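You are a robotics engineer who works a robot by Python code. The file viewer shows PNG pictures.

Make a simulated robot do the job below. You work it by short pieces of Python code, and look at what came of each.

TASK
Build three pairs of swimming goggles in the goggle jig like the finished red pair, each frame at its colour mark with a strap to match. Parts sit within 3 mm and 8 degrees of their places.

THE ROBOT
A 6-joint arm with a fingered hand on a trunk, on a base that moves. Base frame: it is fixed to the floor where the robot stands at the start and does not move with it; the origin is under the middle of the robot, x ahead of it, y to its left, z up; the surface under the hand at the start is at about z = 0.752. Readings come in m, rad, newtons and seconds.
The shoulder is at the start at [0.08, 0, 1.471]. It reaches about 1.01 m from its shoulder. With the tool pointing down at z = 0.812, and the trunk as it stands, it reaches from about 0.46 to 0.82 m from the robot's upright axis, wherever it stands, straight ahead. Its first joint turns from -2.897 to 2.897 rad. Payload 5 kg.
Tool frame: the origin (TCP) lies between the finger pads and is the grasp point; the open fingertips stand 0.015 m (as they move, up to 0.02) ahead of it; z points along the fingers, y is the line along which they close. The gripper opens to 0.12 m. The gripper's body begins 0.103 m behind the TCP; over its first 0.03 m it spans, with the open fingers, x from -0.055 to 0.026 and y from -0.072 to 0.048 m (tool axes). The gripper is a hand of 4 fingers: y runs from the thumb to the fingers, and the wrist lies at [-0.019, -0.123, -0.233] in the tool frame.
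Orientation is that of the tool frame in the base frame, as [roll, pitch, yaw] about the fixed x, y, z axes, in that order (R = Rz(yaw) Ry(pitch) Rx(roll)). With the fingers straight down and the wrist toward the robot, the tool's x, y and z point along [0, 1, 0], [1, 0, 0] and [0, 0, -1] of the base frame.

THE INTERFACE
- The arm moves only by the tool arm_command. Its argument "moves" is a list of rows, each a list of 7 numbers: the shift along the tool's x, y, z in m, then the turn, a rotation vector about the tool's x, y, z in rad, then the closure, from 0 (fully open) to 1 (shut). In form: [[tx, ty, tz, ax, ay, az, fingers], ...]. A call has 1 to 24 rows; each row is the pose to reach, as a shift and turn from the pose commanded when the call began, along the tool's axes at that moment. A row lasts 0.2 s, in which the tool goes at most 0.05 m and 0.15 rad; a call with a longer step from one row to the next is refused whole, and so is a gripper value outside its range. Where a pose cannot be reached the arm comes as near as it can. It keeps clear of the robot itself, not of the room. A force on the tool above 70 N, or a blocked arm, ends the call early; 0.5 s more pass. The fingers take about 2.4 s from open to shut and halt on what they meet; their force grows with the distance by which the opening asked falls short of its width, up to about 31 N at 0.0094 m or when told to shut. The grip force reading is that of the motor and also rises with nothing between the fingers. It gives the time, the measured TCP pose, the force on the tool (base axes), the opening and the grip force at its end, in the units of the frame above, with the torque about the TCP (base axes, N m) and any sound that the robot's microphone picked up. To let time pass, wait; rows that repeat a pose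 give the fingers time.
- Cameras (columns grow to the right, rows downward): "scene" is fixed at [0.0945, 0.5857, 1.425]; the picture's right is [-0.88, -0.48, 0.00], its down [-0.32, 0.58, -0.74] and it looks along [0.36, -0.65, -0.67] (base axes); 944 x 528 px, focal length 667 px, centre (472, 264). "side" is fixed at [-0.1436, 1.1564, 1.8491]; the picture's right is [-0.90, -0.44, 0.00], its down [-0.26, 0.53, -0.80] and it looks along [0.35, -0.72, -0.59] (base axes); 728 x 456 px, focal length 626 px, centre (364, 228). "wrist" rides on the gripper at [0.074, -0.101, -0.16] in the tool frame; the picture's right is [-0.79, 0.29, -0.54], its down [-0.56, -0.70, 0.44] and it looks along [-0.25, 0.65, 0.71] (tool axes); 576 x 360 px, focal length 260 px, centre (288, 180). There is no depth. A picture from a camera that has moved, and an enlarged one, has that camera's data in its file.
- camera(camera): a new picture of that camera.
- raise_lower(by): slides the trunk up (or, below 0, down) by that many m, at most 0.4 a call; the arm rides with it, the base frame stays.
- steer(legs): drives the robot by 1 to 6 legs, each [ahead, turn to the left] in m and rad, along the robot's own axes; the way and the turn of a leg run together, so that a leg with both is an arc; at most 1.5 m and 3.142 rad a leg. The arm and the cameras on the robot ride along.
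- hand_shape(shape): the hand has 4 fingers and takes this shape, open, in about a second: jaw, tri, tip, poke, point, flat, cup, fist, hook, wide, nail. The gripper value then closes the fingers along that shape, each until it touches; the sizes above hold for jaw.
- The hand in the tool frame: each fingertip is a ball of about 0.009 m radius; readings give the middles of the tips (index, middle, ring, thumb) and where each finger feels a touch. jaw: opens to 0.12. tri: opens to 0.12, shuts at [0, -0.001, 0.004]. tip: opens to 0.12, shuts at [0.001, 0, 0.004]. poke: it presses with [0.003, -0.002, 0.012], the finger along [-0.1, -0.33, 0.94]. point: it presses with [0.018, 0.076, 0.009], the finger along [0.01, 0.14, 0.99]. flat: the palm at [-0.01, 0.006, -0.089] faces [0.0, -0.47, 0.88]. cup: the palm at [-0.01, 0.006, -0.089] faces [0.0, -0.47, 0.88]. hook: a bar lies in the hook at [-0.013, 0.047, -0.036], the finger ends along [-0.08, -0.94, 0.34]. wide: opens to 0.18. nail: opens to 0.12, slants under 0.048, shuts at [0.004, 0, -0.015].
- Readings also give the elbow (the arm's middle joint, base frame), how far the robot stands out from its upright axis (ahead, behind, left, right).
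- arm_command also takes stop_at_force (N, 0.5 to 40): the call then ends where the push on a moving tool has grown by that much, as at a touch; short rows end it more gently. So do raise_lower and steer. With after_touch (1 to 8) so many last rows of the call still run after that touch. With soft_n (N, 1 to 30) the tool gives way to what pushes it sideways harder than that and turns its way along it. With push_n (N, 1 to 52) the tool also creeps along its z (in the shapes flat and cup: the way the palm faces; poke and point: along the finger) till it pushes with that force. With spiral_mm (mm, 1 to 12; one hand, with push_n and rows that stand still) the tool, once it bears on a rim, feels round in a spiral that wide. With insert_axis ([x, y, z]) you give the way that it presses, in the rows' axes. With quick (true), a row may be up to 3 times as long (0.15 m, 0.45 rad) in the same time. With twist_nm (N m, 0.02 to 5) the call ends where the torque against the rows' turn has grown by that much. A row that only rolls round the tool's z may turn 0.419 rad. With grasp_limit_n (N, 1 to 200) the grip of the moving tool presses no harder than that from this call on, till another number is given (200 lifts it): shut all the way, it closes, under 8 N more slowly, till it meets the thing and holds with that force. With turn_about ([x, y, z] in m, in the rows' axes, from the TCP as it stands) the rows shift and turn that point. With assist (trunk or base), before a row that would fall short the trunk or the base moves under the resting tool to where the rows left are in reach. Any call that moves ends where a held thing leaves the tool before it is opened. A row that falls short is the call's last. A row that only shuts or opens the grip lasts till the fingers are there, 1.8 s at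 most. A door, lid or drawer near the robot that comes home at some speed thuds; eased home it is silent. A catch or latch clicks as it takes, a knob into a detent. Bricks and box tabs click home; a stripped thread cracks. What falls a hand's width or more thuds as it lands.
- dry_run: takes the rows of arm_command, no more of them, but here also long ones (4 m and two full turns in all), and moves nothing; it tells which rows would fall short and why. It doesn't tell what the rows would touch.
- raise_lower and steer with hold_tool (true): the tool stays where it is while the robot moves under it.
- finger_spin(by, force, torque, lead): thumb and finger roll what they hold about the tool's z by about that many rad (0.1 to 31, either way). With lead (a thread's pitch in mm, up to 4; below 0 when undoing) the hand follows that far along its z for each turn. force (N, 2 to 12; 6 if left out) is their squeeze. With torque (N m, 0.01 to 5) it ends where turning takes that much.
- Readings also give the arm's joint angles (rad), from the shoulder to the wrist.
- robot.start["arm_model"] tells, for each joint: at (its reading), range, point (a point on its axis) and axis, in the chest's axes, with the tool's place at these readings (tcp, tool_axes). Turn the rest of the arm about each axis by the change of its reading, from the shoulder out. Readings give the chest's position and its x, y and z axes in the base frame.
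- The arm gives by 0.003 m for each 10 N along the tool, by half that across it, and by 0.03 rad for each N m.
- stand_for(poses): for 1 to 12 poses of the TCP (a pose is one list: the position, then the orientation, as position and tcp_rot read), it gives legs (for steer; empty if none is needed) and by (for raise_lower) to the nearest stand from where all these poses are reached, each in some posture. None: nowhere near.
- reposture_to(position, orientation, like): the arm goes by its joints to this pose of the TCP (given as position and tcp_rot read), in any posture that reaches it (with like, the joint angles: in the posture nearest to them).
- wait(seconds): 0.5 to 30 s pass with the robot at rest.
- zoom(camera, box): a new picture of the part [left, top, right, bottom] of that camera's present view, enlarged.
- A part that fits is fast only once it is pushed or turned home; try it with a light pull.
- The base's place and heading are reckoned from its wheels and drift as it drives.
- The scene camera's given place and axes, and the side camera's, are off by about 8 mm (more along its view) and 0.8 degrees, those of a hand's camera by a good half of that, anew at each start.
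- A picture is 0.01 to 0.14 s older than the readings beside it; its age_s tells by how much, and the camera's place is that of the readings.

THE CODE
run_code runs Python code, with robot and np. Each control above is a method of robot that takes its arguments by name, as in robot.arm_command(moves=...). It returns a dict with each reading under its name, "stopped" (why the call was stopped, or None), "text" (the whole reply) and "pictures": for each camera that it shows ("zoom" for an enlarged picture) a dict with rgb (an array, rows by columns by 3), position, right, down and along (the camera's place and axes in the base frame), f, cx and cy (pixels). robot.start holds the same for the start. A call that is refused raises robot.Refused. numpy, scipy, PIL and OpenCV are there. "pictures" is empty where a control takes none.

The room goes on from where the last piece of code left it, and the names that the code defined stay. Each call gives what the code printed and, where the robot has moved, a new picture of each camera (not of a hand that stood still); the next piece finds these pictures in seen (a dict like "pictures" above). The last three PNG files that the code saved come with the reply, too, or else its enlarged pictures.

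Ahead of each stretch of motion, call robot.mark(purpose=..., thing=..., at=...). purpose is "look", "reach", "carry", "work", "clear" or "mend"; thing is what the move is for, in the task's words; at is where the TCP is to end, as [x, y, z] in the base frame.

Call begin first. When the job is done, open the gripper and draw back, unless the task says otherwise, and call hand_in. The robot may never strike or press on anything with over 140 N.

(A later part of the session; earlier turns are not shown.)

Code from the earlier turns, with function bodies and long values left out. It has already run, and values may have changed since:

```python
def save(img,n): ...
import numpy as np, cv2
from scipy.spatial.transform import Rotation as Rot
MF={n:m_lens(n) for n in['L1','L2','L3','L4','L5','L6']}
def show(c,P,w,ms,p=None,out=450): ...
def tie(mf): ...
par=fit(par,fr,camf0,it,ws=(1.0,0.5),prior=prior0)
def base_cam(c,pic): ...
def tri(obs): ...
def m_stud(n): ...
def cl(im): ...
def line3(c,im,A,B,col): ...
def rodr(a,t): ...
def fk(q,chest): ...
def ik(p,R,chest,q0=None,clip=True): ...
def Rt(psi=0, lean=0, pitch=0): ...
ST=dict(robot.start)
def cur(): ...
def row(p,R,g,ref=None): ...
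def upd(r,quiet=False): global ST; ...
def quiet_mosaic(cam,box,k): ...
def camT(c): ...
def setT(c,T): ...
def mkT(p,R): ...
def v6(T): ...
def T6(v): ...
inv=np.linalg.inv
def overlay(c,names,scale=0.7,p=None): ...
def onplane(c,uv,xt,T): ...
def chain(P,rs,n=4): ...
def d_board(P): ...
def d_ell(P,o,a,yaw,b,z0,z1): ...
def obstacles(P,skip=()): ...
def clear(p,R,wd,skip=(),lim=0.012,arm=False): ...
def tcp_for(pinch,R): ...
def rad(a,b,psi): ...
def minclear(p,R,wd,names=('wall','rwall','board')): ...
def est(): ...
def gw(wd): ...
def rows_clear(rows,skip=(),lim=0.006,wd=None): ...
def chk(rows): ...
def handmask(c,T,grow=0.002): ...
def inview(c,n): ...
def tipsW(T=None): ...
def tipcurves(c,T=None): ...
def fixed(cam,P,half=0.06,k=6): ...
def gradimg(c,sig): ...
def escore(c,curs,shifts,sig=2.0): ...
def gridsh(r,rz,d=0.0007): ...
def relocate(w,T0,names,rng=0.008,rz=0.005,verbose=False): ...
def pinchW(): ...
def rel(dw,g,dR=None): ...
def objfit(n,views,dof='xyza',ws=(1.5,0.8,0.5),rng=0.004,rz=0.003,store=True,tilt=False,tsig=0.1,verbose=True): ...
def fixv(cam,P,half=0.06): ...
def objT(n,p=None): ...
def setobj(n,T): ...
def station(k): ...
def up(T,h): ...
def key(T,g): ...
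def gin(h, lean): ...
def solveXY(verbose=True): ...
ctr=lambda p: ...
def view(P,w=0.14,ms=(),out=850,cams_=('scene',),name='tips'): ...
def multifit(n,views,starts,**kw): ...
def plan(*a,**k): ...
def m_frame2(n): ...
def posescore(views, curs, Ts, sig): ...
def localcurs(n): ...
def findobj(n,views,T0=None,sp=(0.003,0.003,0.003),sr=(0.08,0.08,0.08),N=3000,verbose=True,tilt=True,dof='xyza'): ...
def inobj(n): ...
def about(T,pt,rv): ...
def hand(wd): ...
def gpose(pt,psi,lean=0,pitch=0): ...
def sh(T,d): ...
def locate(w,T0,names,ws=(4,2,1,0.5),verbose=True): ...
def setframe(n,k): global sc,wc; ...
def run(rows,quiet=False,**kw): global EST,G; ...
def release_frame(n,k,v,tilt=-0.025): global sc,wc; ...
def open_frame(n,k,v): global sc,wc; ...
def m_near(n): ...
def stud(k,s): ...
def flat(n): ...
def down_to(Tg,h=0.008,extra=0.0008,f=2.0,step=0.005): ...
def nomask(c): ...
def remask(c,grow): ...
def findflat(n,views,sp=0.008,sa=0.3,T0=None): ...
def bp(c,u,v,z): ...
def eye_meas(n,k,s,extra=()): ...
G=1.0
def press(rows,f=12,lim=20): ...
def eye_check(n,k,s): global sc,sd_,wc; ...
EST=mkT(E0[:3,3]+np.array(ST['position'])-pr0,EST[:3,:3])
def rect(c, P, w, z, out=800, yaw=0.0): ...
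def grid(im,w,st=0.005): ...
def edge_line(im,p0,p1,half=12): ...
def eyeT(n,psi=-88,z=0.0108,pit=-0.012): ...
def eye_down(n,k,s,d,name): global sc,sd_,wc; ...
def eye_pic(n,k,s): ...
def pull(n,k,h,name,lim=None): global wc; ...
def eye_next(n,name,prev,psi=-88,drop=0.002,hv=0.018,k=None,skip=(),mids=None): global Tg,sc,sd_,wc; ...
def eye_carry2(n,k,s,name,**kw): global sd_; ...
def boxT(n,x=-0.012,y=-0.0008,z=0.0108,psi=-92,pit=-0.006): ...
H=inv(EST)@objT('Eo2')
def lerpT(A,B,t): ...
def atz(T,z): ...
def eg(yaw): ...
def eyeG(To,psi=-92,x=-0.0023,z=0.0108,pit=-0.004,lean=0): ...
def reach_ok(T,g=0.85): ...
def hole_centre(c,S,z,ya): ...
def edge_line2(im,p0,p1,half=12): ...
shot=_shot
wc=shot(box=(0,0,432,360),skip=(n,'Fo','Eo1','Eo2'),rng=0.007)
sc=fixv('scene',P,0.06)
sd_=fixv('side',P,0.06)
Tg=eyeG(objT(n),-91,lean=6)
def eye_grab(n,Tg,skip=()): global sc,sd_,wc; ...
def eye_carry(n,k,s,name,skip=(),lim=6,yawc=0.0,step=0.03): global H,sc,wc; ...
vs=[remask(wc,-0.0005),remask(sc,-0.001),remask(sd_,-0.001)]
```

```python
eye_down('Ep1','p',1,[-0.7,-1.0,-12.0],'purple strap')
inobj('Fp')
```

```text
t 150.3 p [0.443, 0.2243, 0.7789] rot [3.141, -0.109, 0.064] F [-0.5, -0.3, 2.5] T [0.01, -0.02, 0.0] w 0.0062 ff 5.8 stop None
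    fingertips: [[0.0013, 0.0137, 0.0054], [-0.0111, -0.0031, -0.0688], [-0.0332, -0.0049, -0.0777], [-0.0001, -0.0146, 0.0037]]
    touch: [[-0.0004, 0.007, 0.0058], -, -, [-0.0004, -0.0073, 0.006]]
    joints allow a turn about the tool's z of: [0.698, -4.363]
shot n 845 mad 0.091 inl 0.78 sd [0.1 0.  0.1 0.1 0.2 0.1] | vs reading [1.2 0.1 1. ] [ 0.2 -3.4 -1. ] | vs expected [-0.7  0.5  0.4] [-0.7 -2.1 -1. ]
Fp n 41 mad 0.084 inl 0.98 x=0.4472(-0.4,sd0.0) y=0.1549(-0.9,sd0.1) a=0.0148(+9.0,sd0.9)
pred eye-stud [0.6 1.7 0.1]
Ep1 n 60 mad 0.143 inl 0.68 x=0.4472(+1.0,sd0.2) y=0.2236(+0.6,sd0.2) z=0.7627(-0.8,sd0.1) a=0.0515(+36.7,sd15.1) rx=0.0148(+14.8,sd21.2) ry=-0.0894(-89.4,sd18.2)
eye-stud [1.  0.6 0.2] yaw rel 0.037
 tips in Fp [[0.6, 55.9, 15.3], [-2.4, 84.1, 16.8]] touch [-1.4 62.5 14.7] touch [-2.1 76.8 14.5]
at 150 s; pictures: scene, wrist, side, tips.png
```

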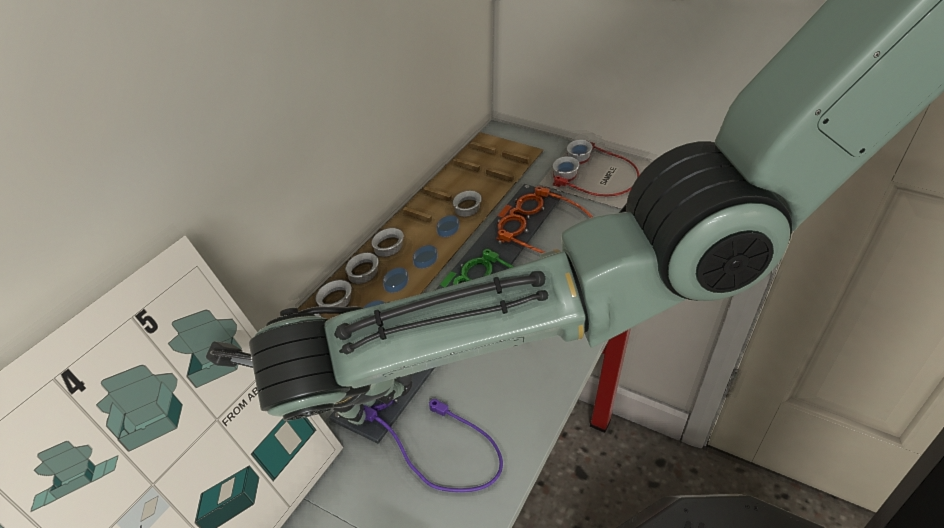

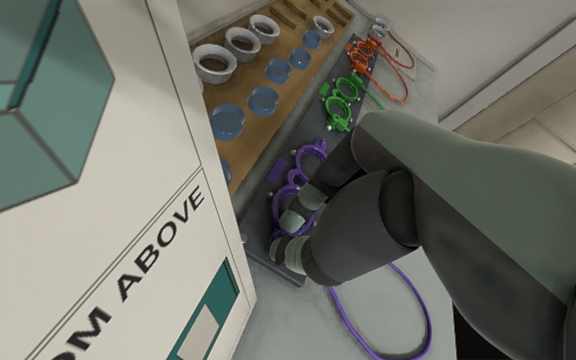

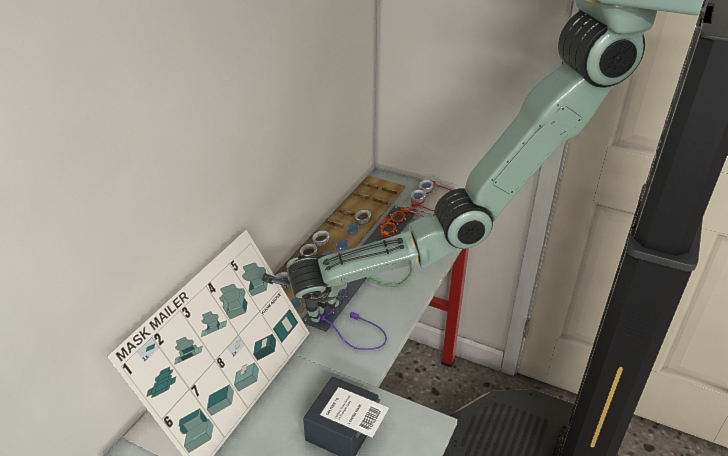

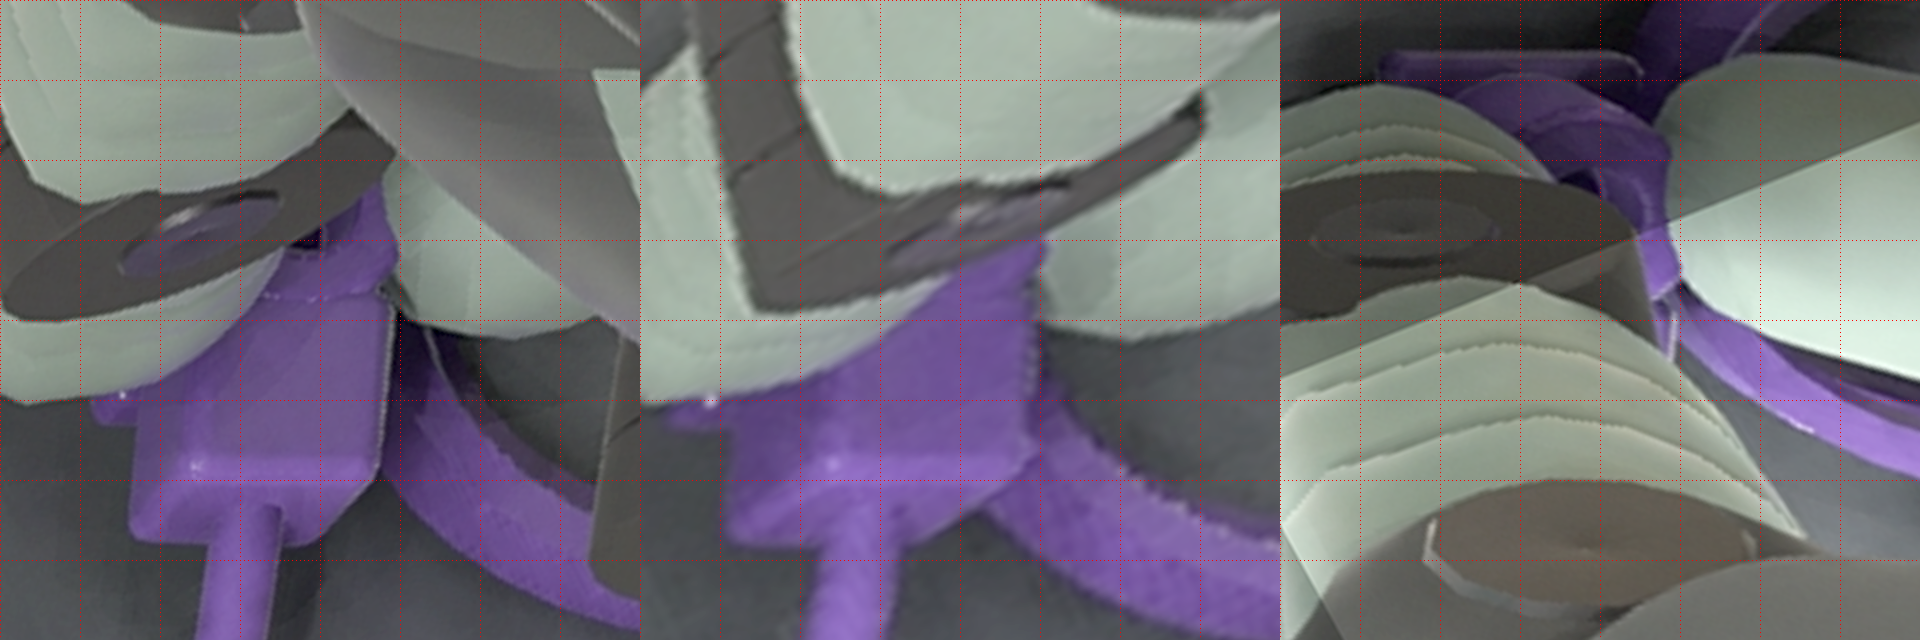

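```python
vs=[remask(wc,-0.0005),remask(sc,-0.001),remask(sd_,-0.001)]
p=findobj('Ep1',vs,sp=(0.0006,0.0006,0.001),sr=(0.08,0.1,0.08))
S=stud('p',1); a=float(np.clip(par['Fpa']-par['Ep1a'],0,0.05)); print(a)
T2=about(EST,S[:3,3],[0,0,a])
robot.mark(purpose='work',thing='purple strap',at=[float(v) for v in T2[:3,3]-[0,0,0.001]])
p0=np.array(ST['position'])
r=run([row(*key(T2,1.0),est())]*4,push_n=7,grasp_limit_n=8,insert_axis=[float(v) for v in EST[:3,:3].T@[0,0,-1]])
print('went',np.round((np.array(ST['position'])-p0)*1000,1),r.get('heard'))
eye_check('Ep1','p',1); eye_pic('Ep1','p',1)
```

```text
Ep1 n 54 mad 0.084 inl 0.89 pos [0.447  0.2237 0.7627] yaw 0.038 tilt 0.077 -0.103 | moved [-0.1  0.1  0.1] sd [ 0.2  0.3  0.1 18.1 27.6 18.5]
0.0
t 151.3 p [0.4429, 0.2248, 0.7775] rot [3.14, -0.113, 0.065] F [-0.5, 0.4, 5.5] T [0.05, -0.01, 0.0] w 0.0058 ff 7.9 stop None
    mean force: [-0.6, -0.31, 5.22]
    fingertips: [[0.0034, 0.0134, 0.0046], [-0.0111, -0.0031, -0.0688], [-0.0332, -0.0049, -0.0777], [0.0006, -0.0123, 0.0041]]
    touch: [[0.0009, 0.0068, 0.0059], -, -, [0.0007, -0.0064, 0.0044]]
    joints allow a turn about the tool's z of: [0.698, -4.363]
    heard: snap
went [-0.1  0.5 -1.4] snap
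shot n 815 mad 0.096 inl 0.77 sd [0.1 0.  0.1 0.1 0.2 0.1] | vs reading [ 1.3 -0.2  1.2] [ 1.8 -0.9 -1.5] | vs expected [ 0.1 -0.3  0.2] [ 1.8 -0.9 -1.5]
Fp n 48 mad 0.073 inl 1.00 x=0.4471(-0.1,sd0.0) y=0.1548(-0.1,sd0.1) a=0.0147(-0.1,sd0.8)
Ep1 n 37 mad 0.098 inl 0.92 x=0.4460(-0.2,sd0.1) y=0.2228(+0.0,sd0.3) z=0.7630(+0.5,sd0.1) a=-0.0395(-54.2,sd12.0) rx=-0.0339(-33.9,sd29.7) ry=0.0221(+22.1,sd13.3)
eye-stud [-0.2  0.   0.5] yaw rel -0.054
at 151 s; pictures: scene, wrist, side, tips.png
```

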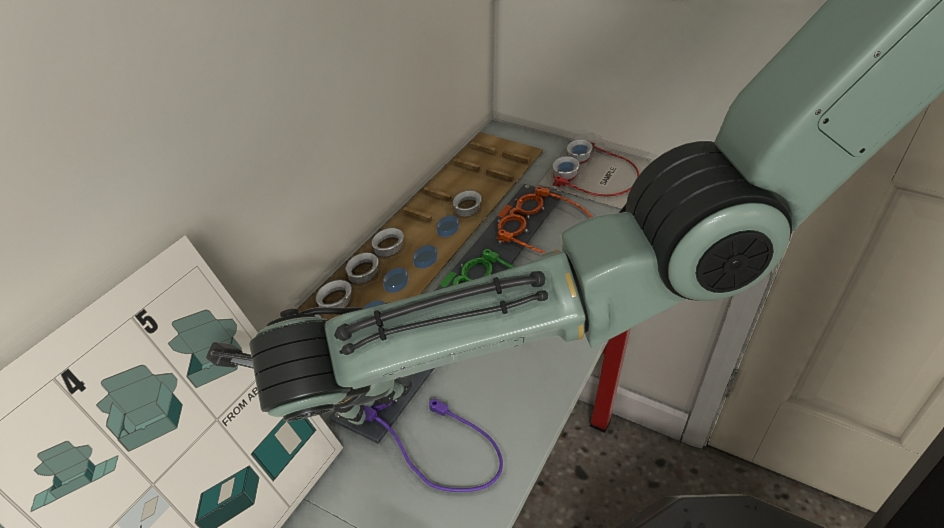

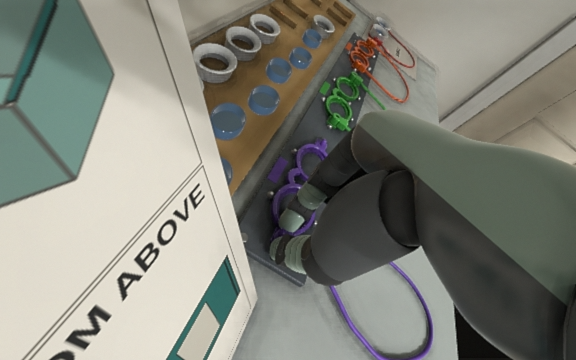

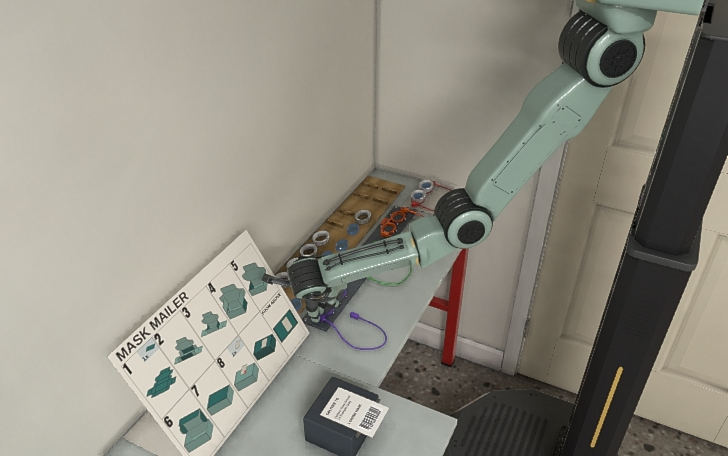

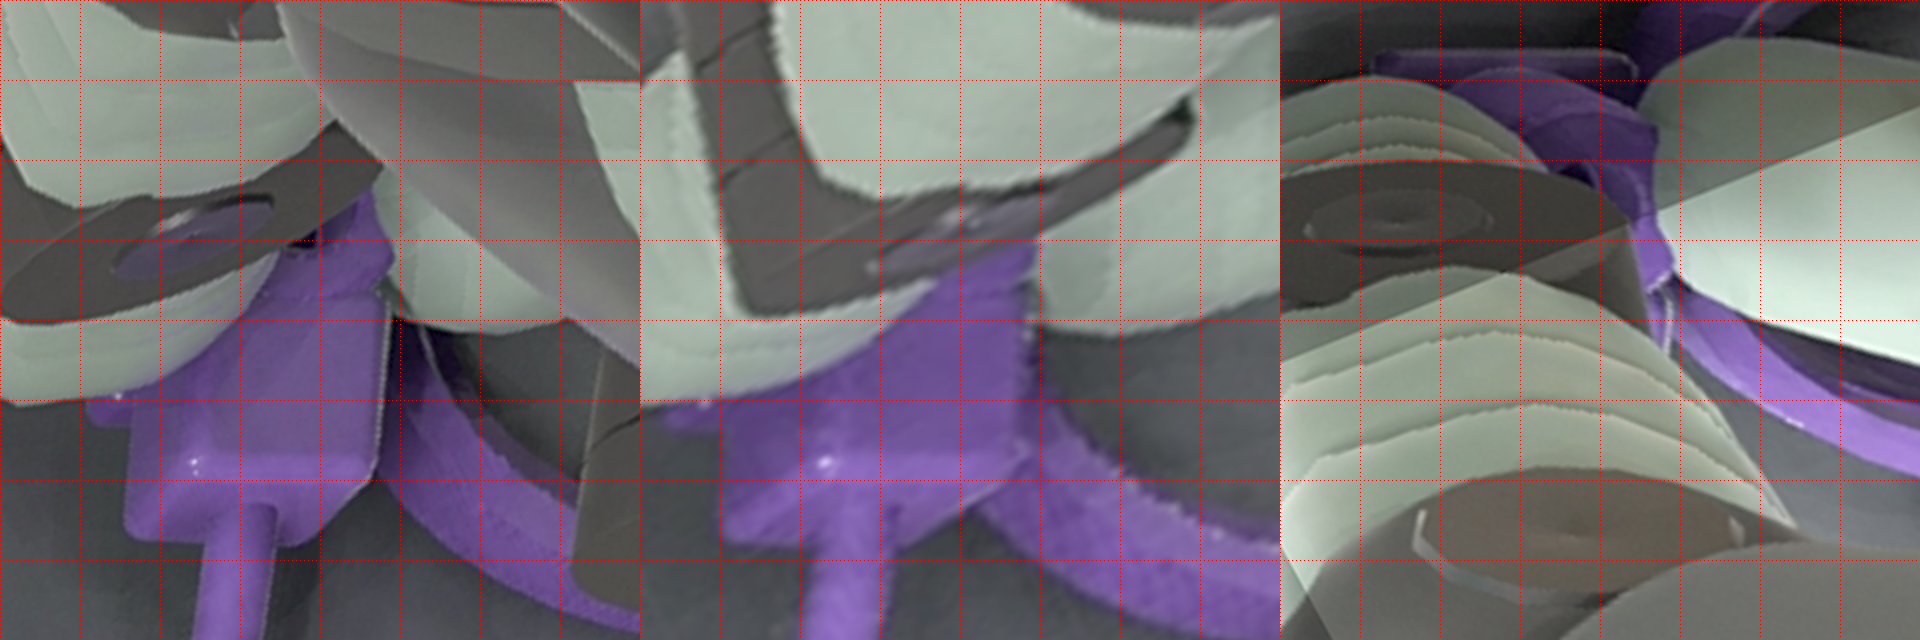

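```python
pull('Ep1','p',0.0058,'purple strap')
P=objT('Ep2')[:3,3]; flat('Ep2')
vs=[fixv('scene',P,0.06),fixv('side',P,0.06)]
findflat('Ep2',vs,sp=0.004,sa=0.25)
save(np.hstack([show(c,P,0.09,[MF['Ep2']],out=600)[:599] for c in vs]),'e2')
for lean in (0,4):
  for psi in (-92,-86):
    for nm,To in (('Ep2',objT('Ep2')),('stud-',stud('p',-1))):
        T=eyeG(To,psi,lean=lean); print(lean,psi,nm,clear(T[:3,3],T[:3,:3],0.02,skip=('Ep2','Fp'),lim=0.02),'|',reach_ok(up(T,-0.004)),reach_ok(up(T,0.028)))
```

```text
t 152.2 p [0.4439, 0.2245, 0.7801] rot [3.139, -0.111, 0.066] F [1.4, -0.1, -0.2] T [-0.03, -0.03, 0.0] w 0.0041 ff 3.7 stop None
    fingertips: [[0.002, 0.0143, 0.0055], [-0.0111, -0.0031, -0.0688], [-0.0331, -0.0052, -0.0766], [0.0006, -0.0123, 0.0041]]
    touch: [[0.0003, 0.0072, 0.0058], -, -, [0.0001, -0.006, 0.0065]]
    joints allow a turn about the tool's z of: [0.698, -4.363]
shot n 814 mad 0.098 inl 0.81 sd [0.1 0.  0.1 0.1 0.2 0.1] | vs reading [ 0.6 -0.6  1.7] [ 2.4 -0.3 -2.5] | vs expected [-0.7 -0.4  0.4] [-0.6  2.5 -0.1]
Fp n 19 mad 0.060 inl 0.95 x=0.4478(+0.7,sd0.1) y=0.1544(-0.4,sd0.3) z=0.7609(+1.4,sd0.2) a=0.0154(+0.8,sd1.3) rx=-0.0021(-2.1,sd2.7) ry=-0.0124(-12.4,sd13.2)
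Ep1 n 29 mad 0.069 inl 0.97 x=0.4463(+0.3,sd0.1) y=0.2223(-0.5,sd0.3) z=0.7644(+1.4,sd0.1) a=-0.0447(-5.2,sd11.5) rx=-0.0465(-12.7,sd27.6) ry=-0.0081(-30.2,sd12.9)
part in frame [-4.100e-01  6.793e+01  3.690e+00 -4.000e-02  0.000e+00 -6.000e-02]
Ep2 n 125 mad 0.054 inl 0.97 pos [0.3798 0.1689 0.7508] yaw -0.025 tilt -0.000 0.000 | moved [ 0.9 -3.2  0. ] sd [0. 0. 4.]
0 -92 Ep2 surf/nail:-0.6 | ok ok
0 -92 stud- surf/nail:2.5 pins/idx:2.6 Eg1/idx:14.9 Fg/idx:16.7 | ok ok
0 -86 Ep2 surf/nail:-0.6 | ok ok
0 -86 stud- pins/idx:2.4 surf/nail:2.5 Eg1/idx:15.1 Fg/idx:16.7 | ok ok
4 -92 Ep2 surf/nail:-0.9 | ok ok
4 -92 stud- surf/nail:2.2 pins/idx:2.6 Eg1/idx:15.0 Fg/idx:16.7 | ok ok
4 -86 Ep2 surf/nail:-0.9 | ok ok
4 -86 stud- surf/nail:2.2 pins/idx:2.4 Eg1/idx:15.0 Fg/idx:16.7 | ok ok
at 152 s; pictures: scene, wrist, side, pull.png, e2.png
```

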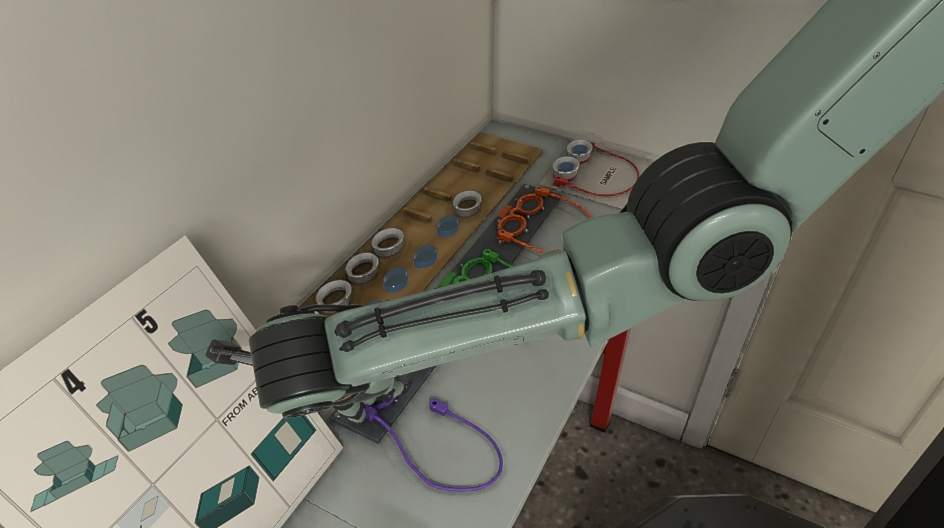

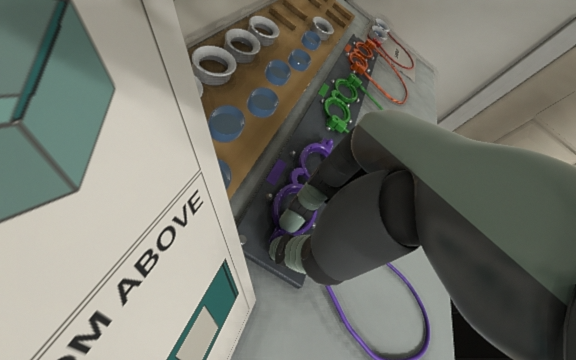

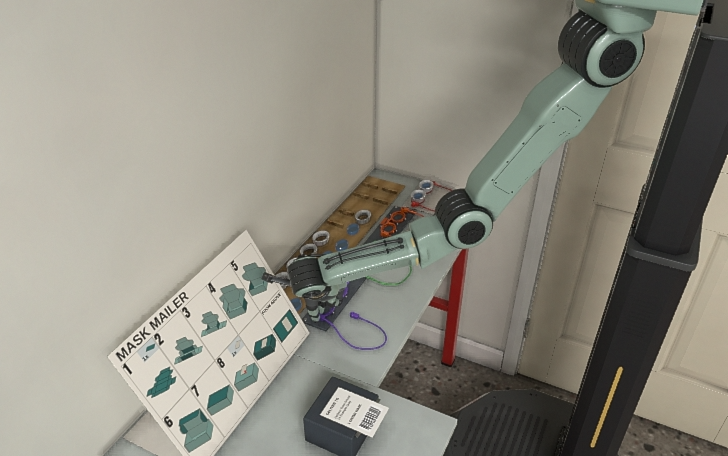

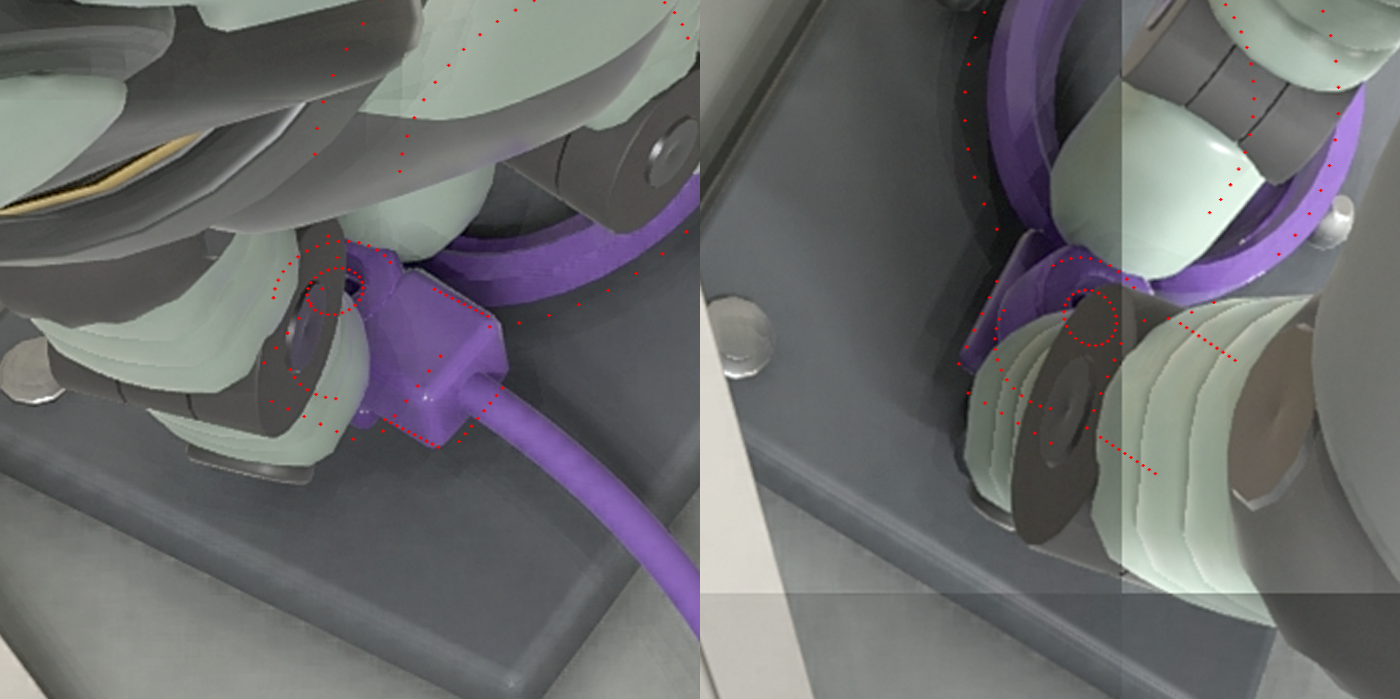

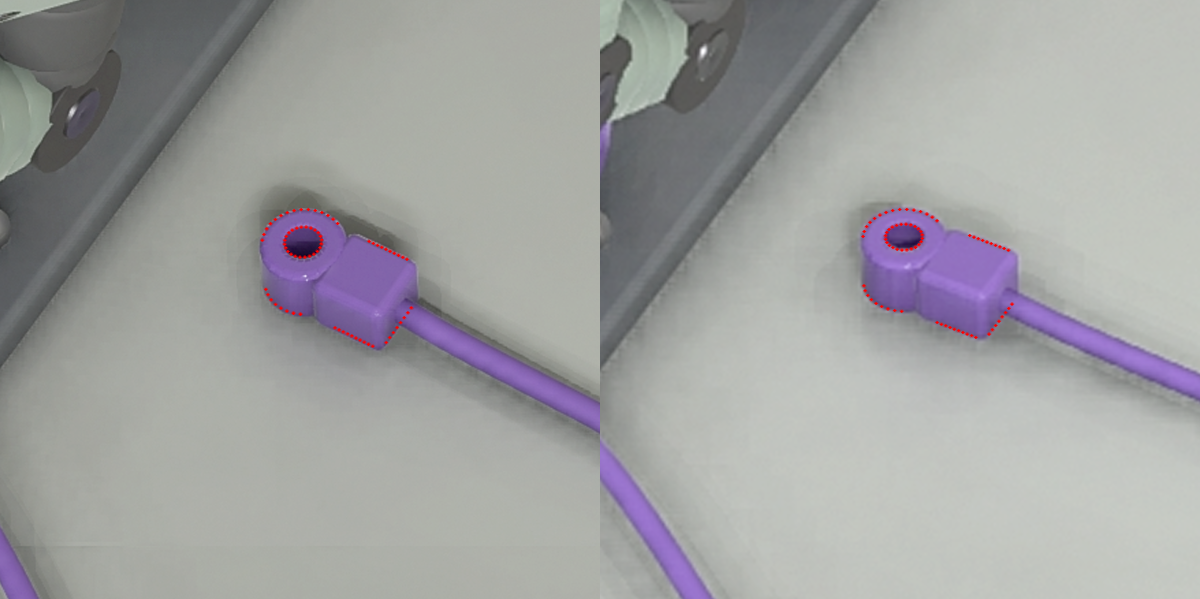

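```python
setobj('Ep1',stud('p',1)); par['Ep1a']=par['Fpa']-0.06
n='Ep2'; P=objT(n)[:3,3]; g=gw(0.02)
Tg=eyeG(objT(n),-92,x=-0.0028,pit=0.0); Th=up(Tg,0.018)
robot.mark(purpose='clear',thing='purple strap',at=[float(v) for v in EST[:3,3]+[0,0,0.02]])
r=run([rel([0,0,-0.001],g)],grasp_limit_n=6)
keys=[key(sh(EST,[0,0,0.018]),g),key(sh(EST,[-0.015,-0.013,0.027]),g),key(sh(Th,[0.018,0.015,0.014]),g),key(Th,g)]
rows=plan(keys,step=0.035,rnd=0.008)
ok=chk(rows); print(len(rows),ok); rows_clear(rows,skip=(),lim=0.008)
if ok:
    robot.mark(purpose='reach',thing='purple strap',at=[float(v) for v in Tg[:3,3]])
    r=run(rows)
    wc=shot(box=(0,0,432,360),skip=(n,'Fp','Ep1'))
    sc=fixv('scene',P,0.06); sd_=fixv('side',P,0.06)
    findflat(n,[wc,sc,sd_],sp=0.001,sa=0.03)
    view(P,0.07,[MF[n]]+tipcurves(wc),cams_=(sc,))
    Tg=eyeG(objT(n),-92,x=-0.0028,pit=0.0); print(np.round((Tg[:3,3]-EST[:3,3])*1000,1), Rot.from_matrix(Tg[:3,:3]@EST[:3,:3].T).as_rotvec())
    flat('Fp'); objfit('Fp',[wc,fixv('scene',objT('Fp')[:3,3],0.09)],rng=0.0015,rz=0.001,ws=(0.8,0.5),dof='xyza')
```

```text
t 152.9 p [0.4434, 0.2256, 0.7787] rot [3.139, -0.111, 0.066] F [-0.1, -1.0, 0.2] T [0.0, -0.05, 0.01] w 0.0049 ff 0.0 stop None
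    fingertips: [[0.0019, 0.0154, 0.0061], [-0.0104, -0.0018, -0.0672], [-0.0331, -0.0052, -0.0766], [0.0003, -0.0152, 0.0041]]
    joints allow a turn about the tool's z of: [0.698, -4.363]
5 True
t 154.4 p [0.3752, 0.1699, 0.7829] rot [-3.139, 0.005, -0.055] F [-0.4, 0.8, -0.5] T [-0.01, -0.01, 0.01] w 0.0202 ff 0.0 stop None
    fingertips: [[0.001, 0.0188, 0.0049], [-0.0118, -0.0053, -0.055], [-0.0332, -0.008, -0.066], [-0.0004, -0.0202, 0.0033]]
    joints allow a turn about the tool's z of: [0.524, -4.887]
shot n 767 mad 0.072 inl 0.86 sd [0.1 0.  0.1 0.1 0.2 0.1] | vs reading [ 1.8 -0.9  1.7] [ 0.6 -1.5 -2. ] | vs expected [0.5 0.  1. ] [3.5 3.4 2.6]
Ep2 n 91 mad 0.037 inl 0.97 pos [0.3798 0.1687 0.7508] yaw -0.017 tilt 0.000 0.000 | moved [ 0.1 -0.1 -0. ] sd [0. 0. 4.]
[ -0.4  -0.2 -19. ] [-0.00350604 -0.00339342  0.00480637]
Fp n 58 mad 0.070 inl 0.95 x=0.4472(+0.1,sd0.0) y=0.1549(+0.1,sd0.1) z=0.7611(+1.6,sd0.1) a=0.0162(+1.6,sd1.5)
at 154 s; pictures: scene, wrist, side, tips.png
```

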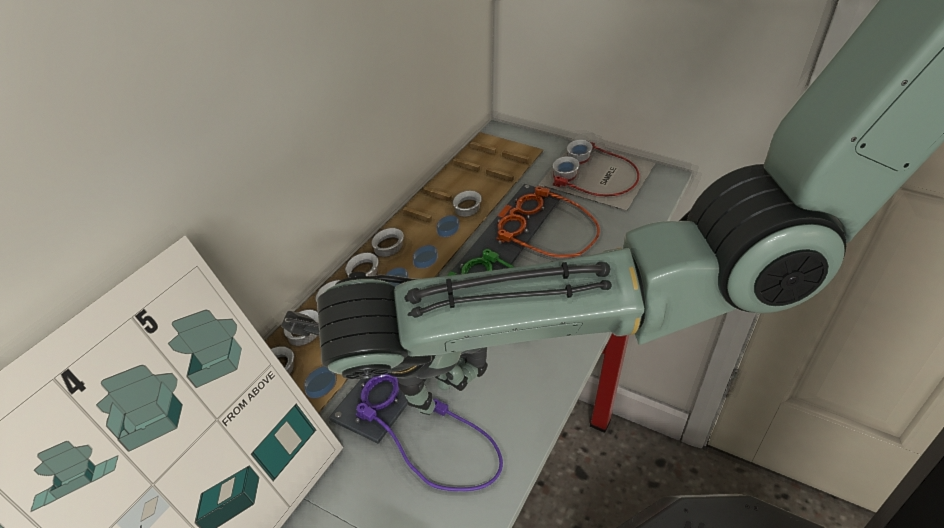

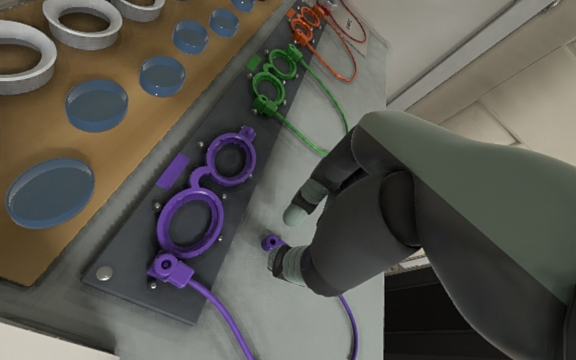

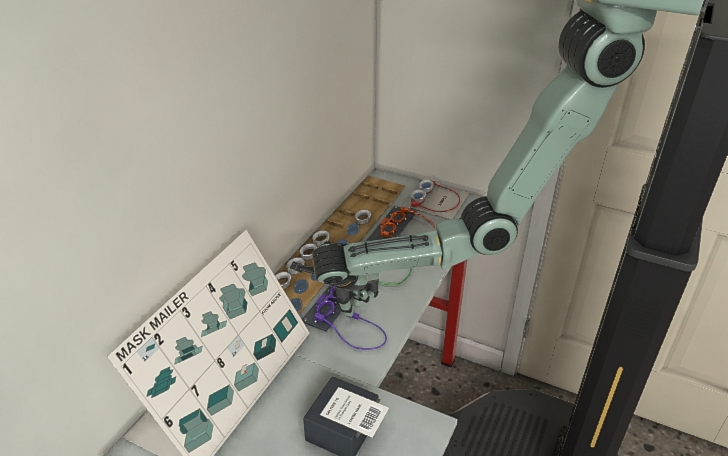

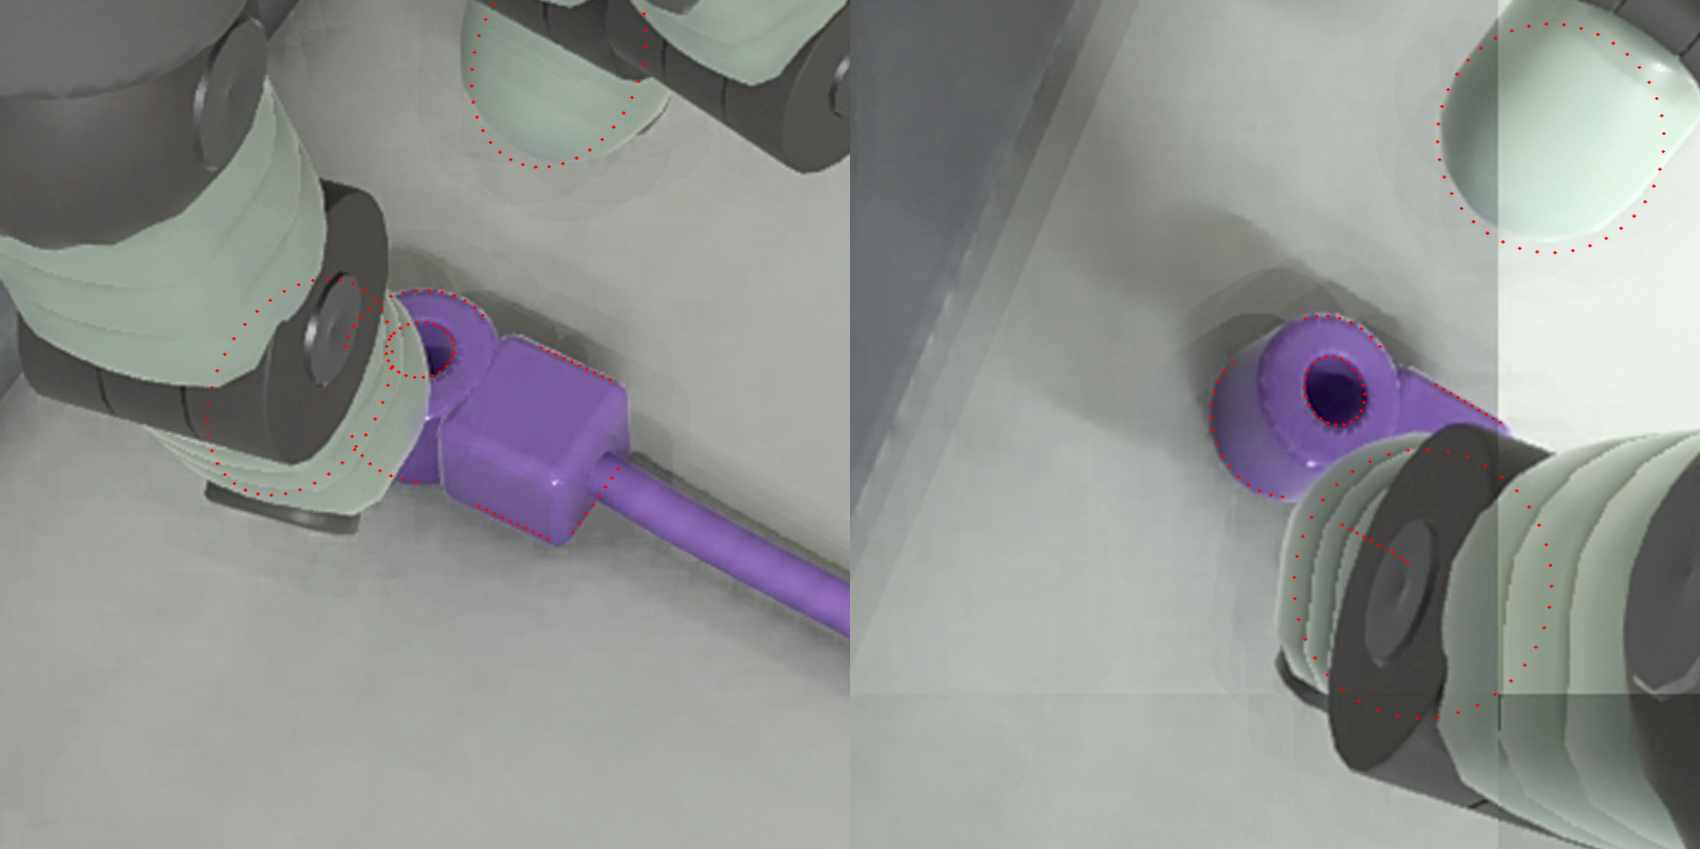

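```python
scf=fixv('scene',objT('Fp')[:3,3],0.09); sdf=fixv('side',objT('Fp')[:3,3],0.09)
p=findobj('Fp',[wc,scf,sdf],sp=(0.001,0.001,0.002),sr=(0.03,0.08,0.02))
ims=[show(c,objT('Fp')[:3,3],0.18,[MF['Fp']],out=950)[:949] for c in (wc,scf)]
save(np.hstack(ims),'e2')
```

```text
Fp n 148 mad 0.114 inl 0.83 pos [0.4451 0.1548 0.7637] yaw -0.028 tilt -0.050 0.005 | moved [-2.1 -0.1  2.6] sd [0.  0.1 0.1 0.7 1.  4. ]
at 154 s; pictures: e2.png
```

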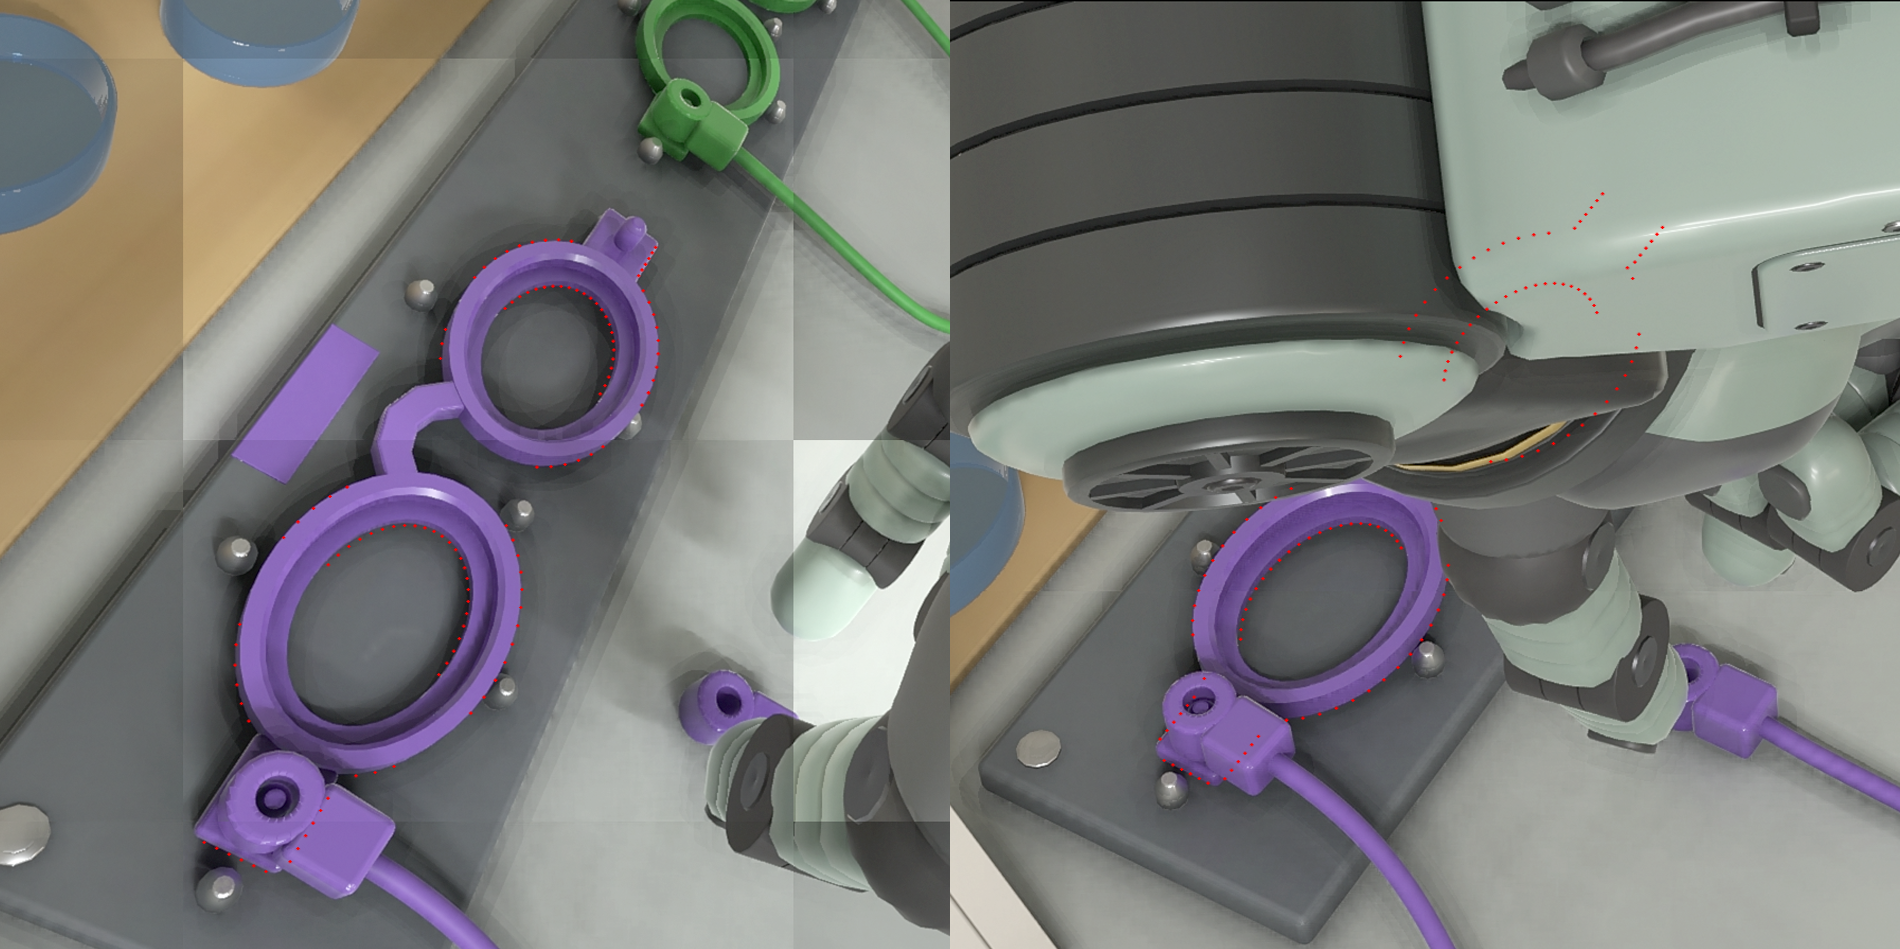

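```python
Tf=objT('Fp'); rc=(Tf@[0,-0.033,0,1])[:3]; u=np.array([0.9,0.436,0])
thumb=np.array([rc[0]-0.0257,rc[1]-0.0178,0.7722])
R_=Rt(-90,0,0)
def thumbT(pt): return mkT(pt-R_@np.array([0.0,-0.009,0.0044]),R_)
Tc=thumbT(thumb); Ts_=sh(Tc,-u*0.006)
print(v6(Tc), clear(Ts_[:3,3],R_,0.0,lim=0.008), '|', clear(Tc[:3,3],R_,0.0,lim=0.008))
rows=plan([key(sh(Ts_,-u*0.008+[0,0.008,0.012]),1.0),key(Ts_,1.0)],step=0.03,rnd=0.006)
ok=chk(rows); print(len(rows),ok); rows_clear(rows,lim=0.004,wd=0.002)
robot.mark(purpose='mend',thing='purple frame',at=[float(v) for v in Tc[:3,3]+u*0.004])
r=run(rows)
wc=shot(box=(0,0,432,360),skip=('Fp','Ep1'))
print(np.round((Tc[:3,3]-EST[:3,3])*1000,1)); inobj('Fp')
sc=fixv('scene',rc,0.06)
view(rc+[-0.015,-0.015,0.004],0.08,[MF['Fp']]+tipcurves(wc),cams_=(sc,))
```

```text
[4.18449388e-01 9.50878143e-02 7.76600000e-01 3.14159265e+00
 9.61835347e-17 0.00000000e+00] surf/nail:1.8 Fp/thb:4.7 | Fp/thb:-1.2 surf/nail:1.8
5 True
  row 5 / 5 surf/nail:1.8
t 155.9 p [0.4134, 0.0934, 0.7749] rot [3.137, 0.0, 0.003] F [0.3, 0.0, 0.1] T [0.0, 0.04, -0.02] w 0.0000 ff 4.1 stop None
    fingertips: [[0.0027, 0.0071, 0.0061], [-0.0118, -0.0053, -0.055], [-0.0331, -0.0081, -0.0652], [0.0005, -0.0097, 0.0043]]
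    joints allow a turn about the tool's z of: [1.047, -4.712]
shot n 915 mad 0.080 inl 0.88 sd [0.  0.  0.  0.1 0.2 0.1] | vs reading [ 0.7 -0.7  1. ] [ 2.8 -2.8 -2.6] | vs expected [ 1.1  0.2 -0.7] [-1.8 -2.8  0.4]
[4.3 2.4 0.7]
 tips in Fp [[-26.3, -70.3, 2.5], [-29.0, -53.6, 5.0]]
at 156 s; pictures: scene, wrist, side, tips.png
```

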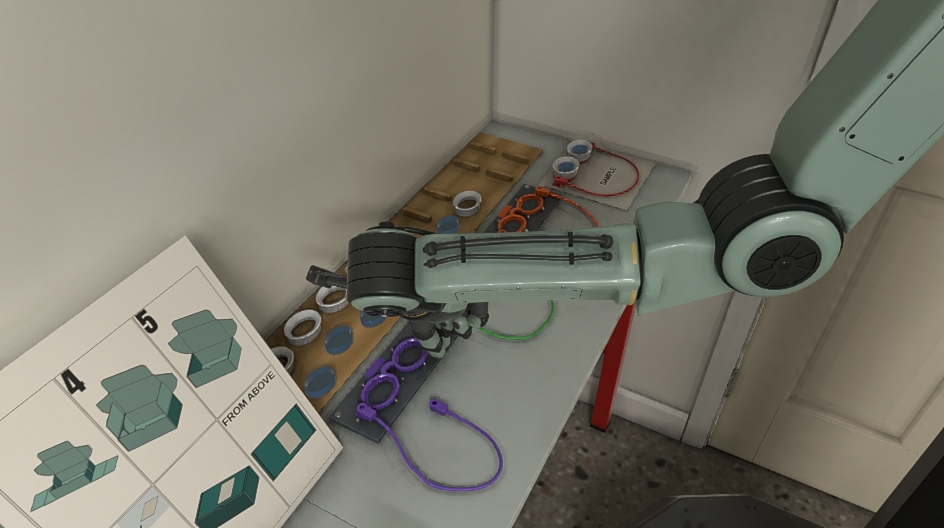

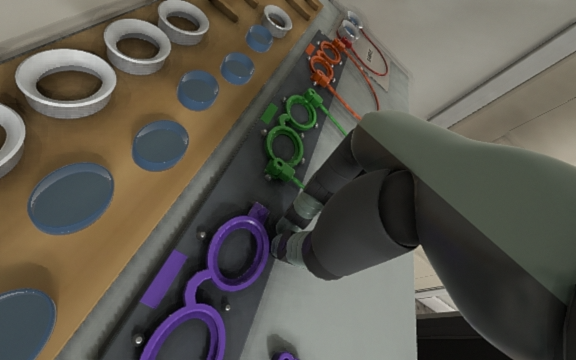

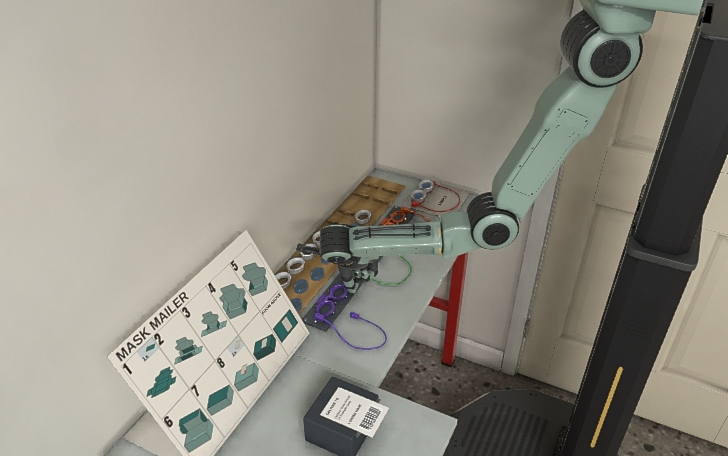

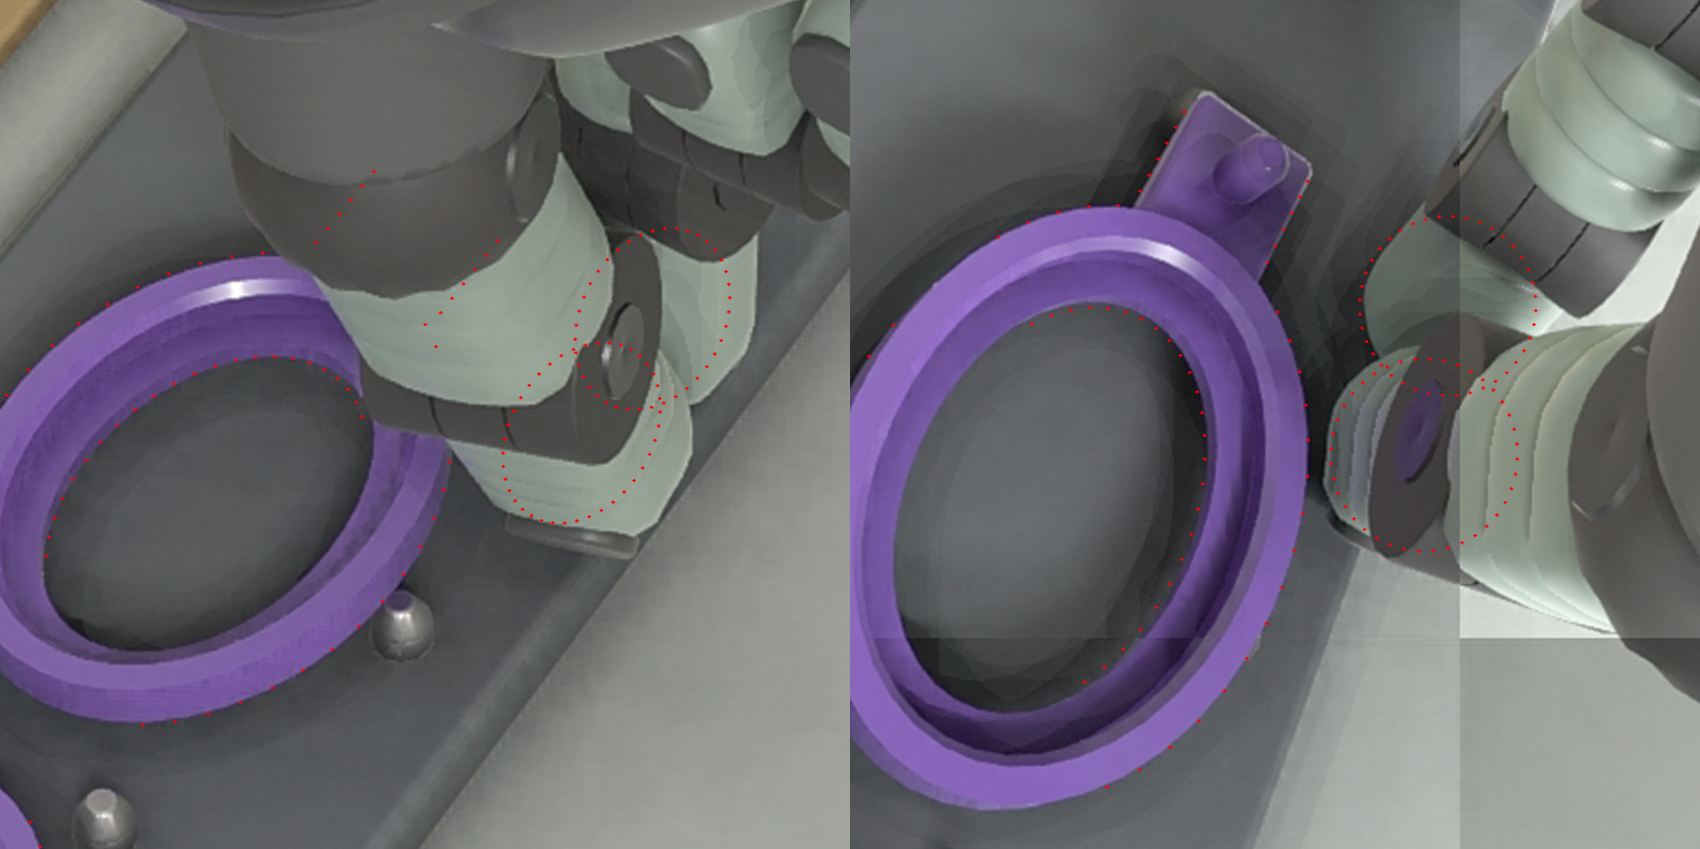

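```python
d=Tc[:3,3]-EST[:3,3]
rows=[rel(d*0.7,1.0),rel(d+u*0.0015,1.0),rel(d+u*0.0040,1.0)]
r=run(rows,stop_at_force=2.0)
wc=shot(box=(0,0,432,360),skip=('Fp','Ep1')); 
scf=fixv('scene',objT('Fp')[:3,3],0.09); sdf=fixv('side',objT('Fp')[:3,3],0.09)
T0=lerpT(objT('Fp'),station('p'),0.7)
p=findobj('Fp',[wc,scf,sdf],T0,sp=(0.0012,0.001,0.002),sr=(0.03,0.03,0.02)); inobj('Fp')
ims=[show(c,objT('Fp')[:3,3],0.18,[MF['Fp']],out=950)[:949] for c in (wc,scf)]
save(np.hstack(ims),'e2'); print(station('p')[:3,3])
```

```text
t 157.0 p [0.4196, 0.0981, 0.7753] rot [3.137, -0.002, 0.003] F [0.7, -0.2, -0.7] T [0.01, -0.01, 0.03] w 0.0000 ff 6.0 stop None
    fingertips: [[0.0034, 0.0041, 0.0045], [-0.0107, -0.0042, -0.0646], [-0.0331, -0.0071, -0.0727], [-0.0001, -0.0105, 0.0035]]
    joints allow a turn about the tool's z of: [1.047, -4.712]
shot n 858 mad 0.079 inl 0.88 sd [0.  0.  0.  0.1 0.2 0.1] | vs reading [ 1.9 -1.5  1.2] [ 2.3 -1.4 -2.7] | vs expected [-0.6 -0.2 -0.1] [-0.5 -0.6 -0.1]
Fp n 191 mad 0.088 inl 0.88 pos [0.447  0.1565 0.7598] yaw -0.020 tilt -0.003 -0.011 | moved [ 0.5  0.9 -0.9] sd [0.  0.  0.  0.6 0.8 2.5]
 tips in Fp [[-20.6, -64.5, 12.3], [-24.4, -50.0, 13.4]]
[0.44704206 0.15599317 0.75930908]
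at 157 s; pictures: scene, wrist, side, e2.png
```

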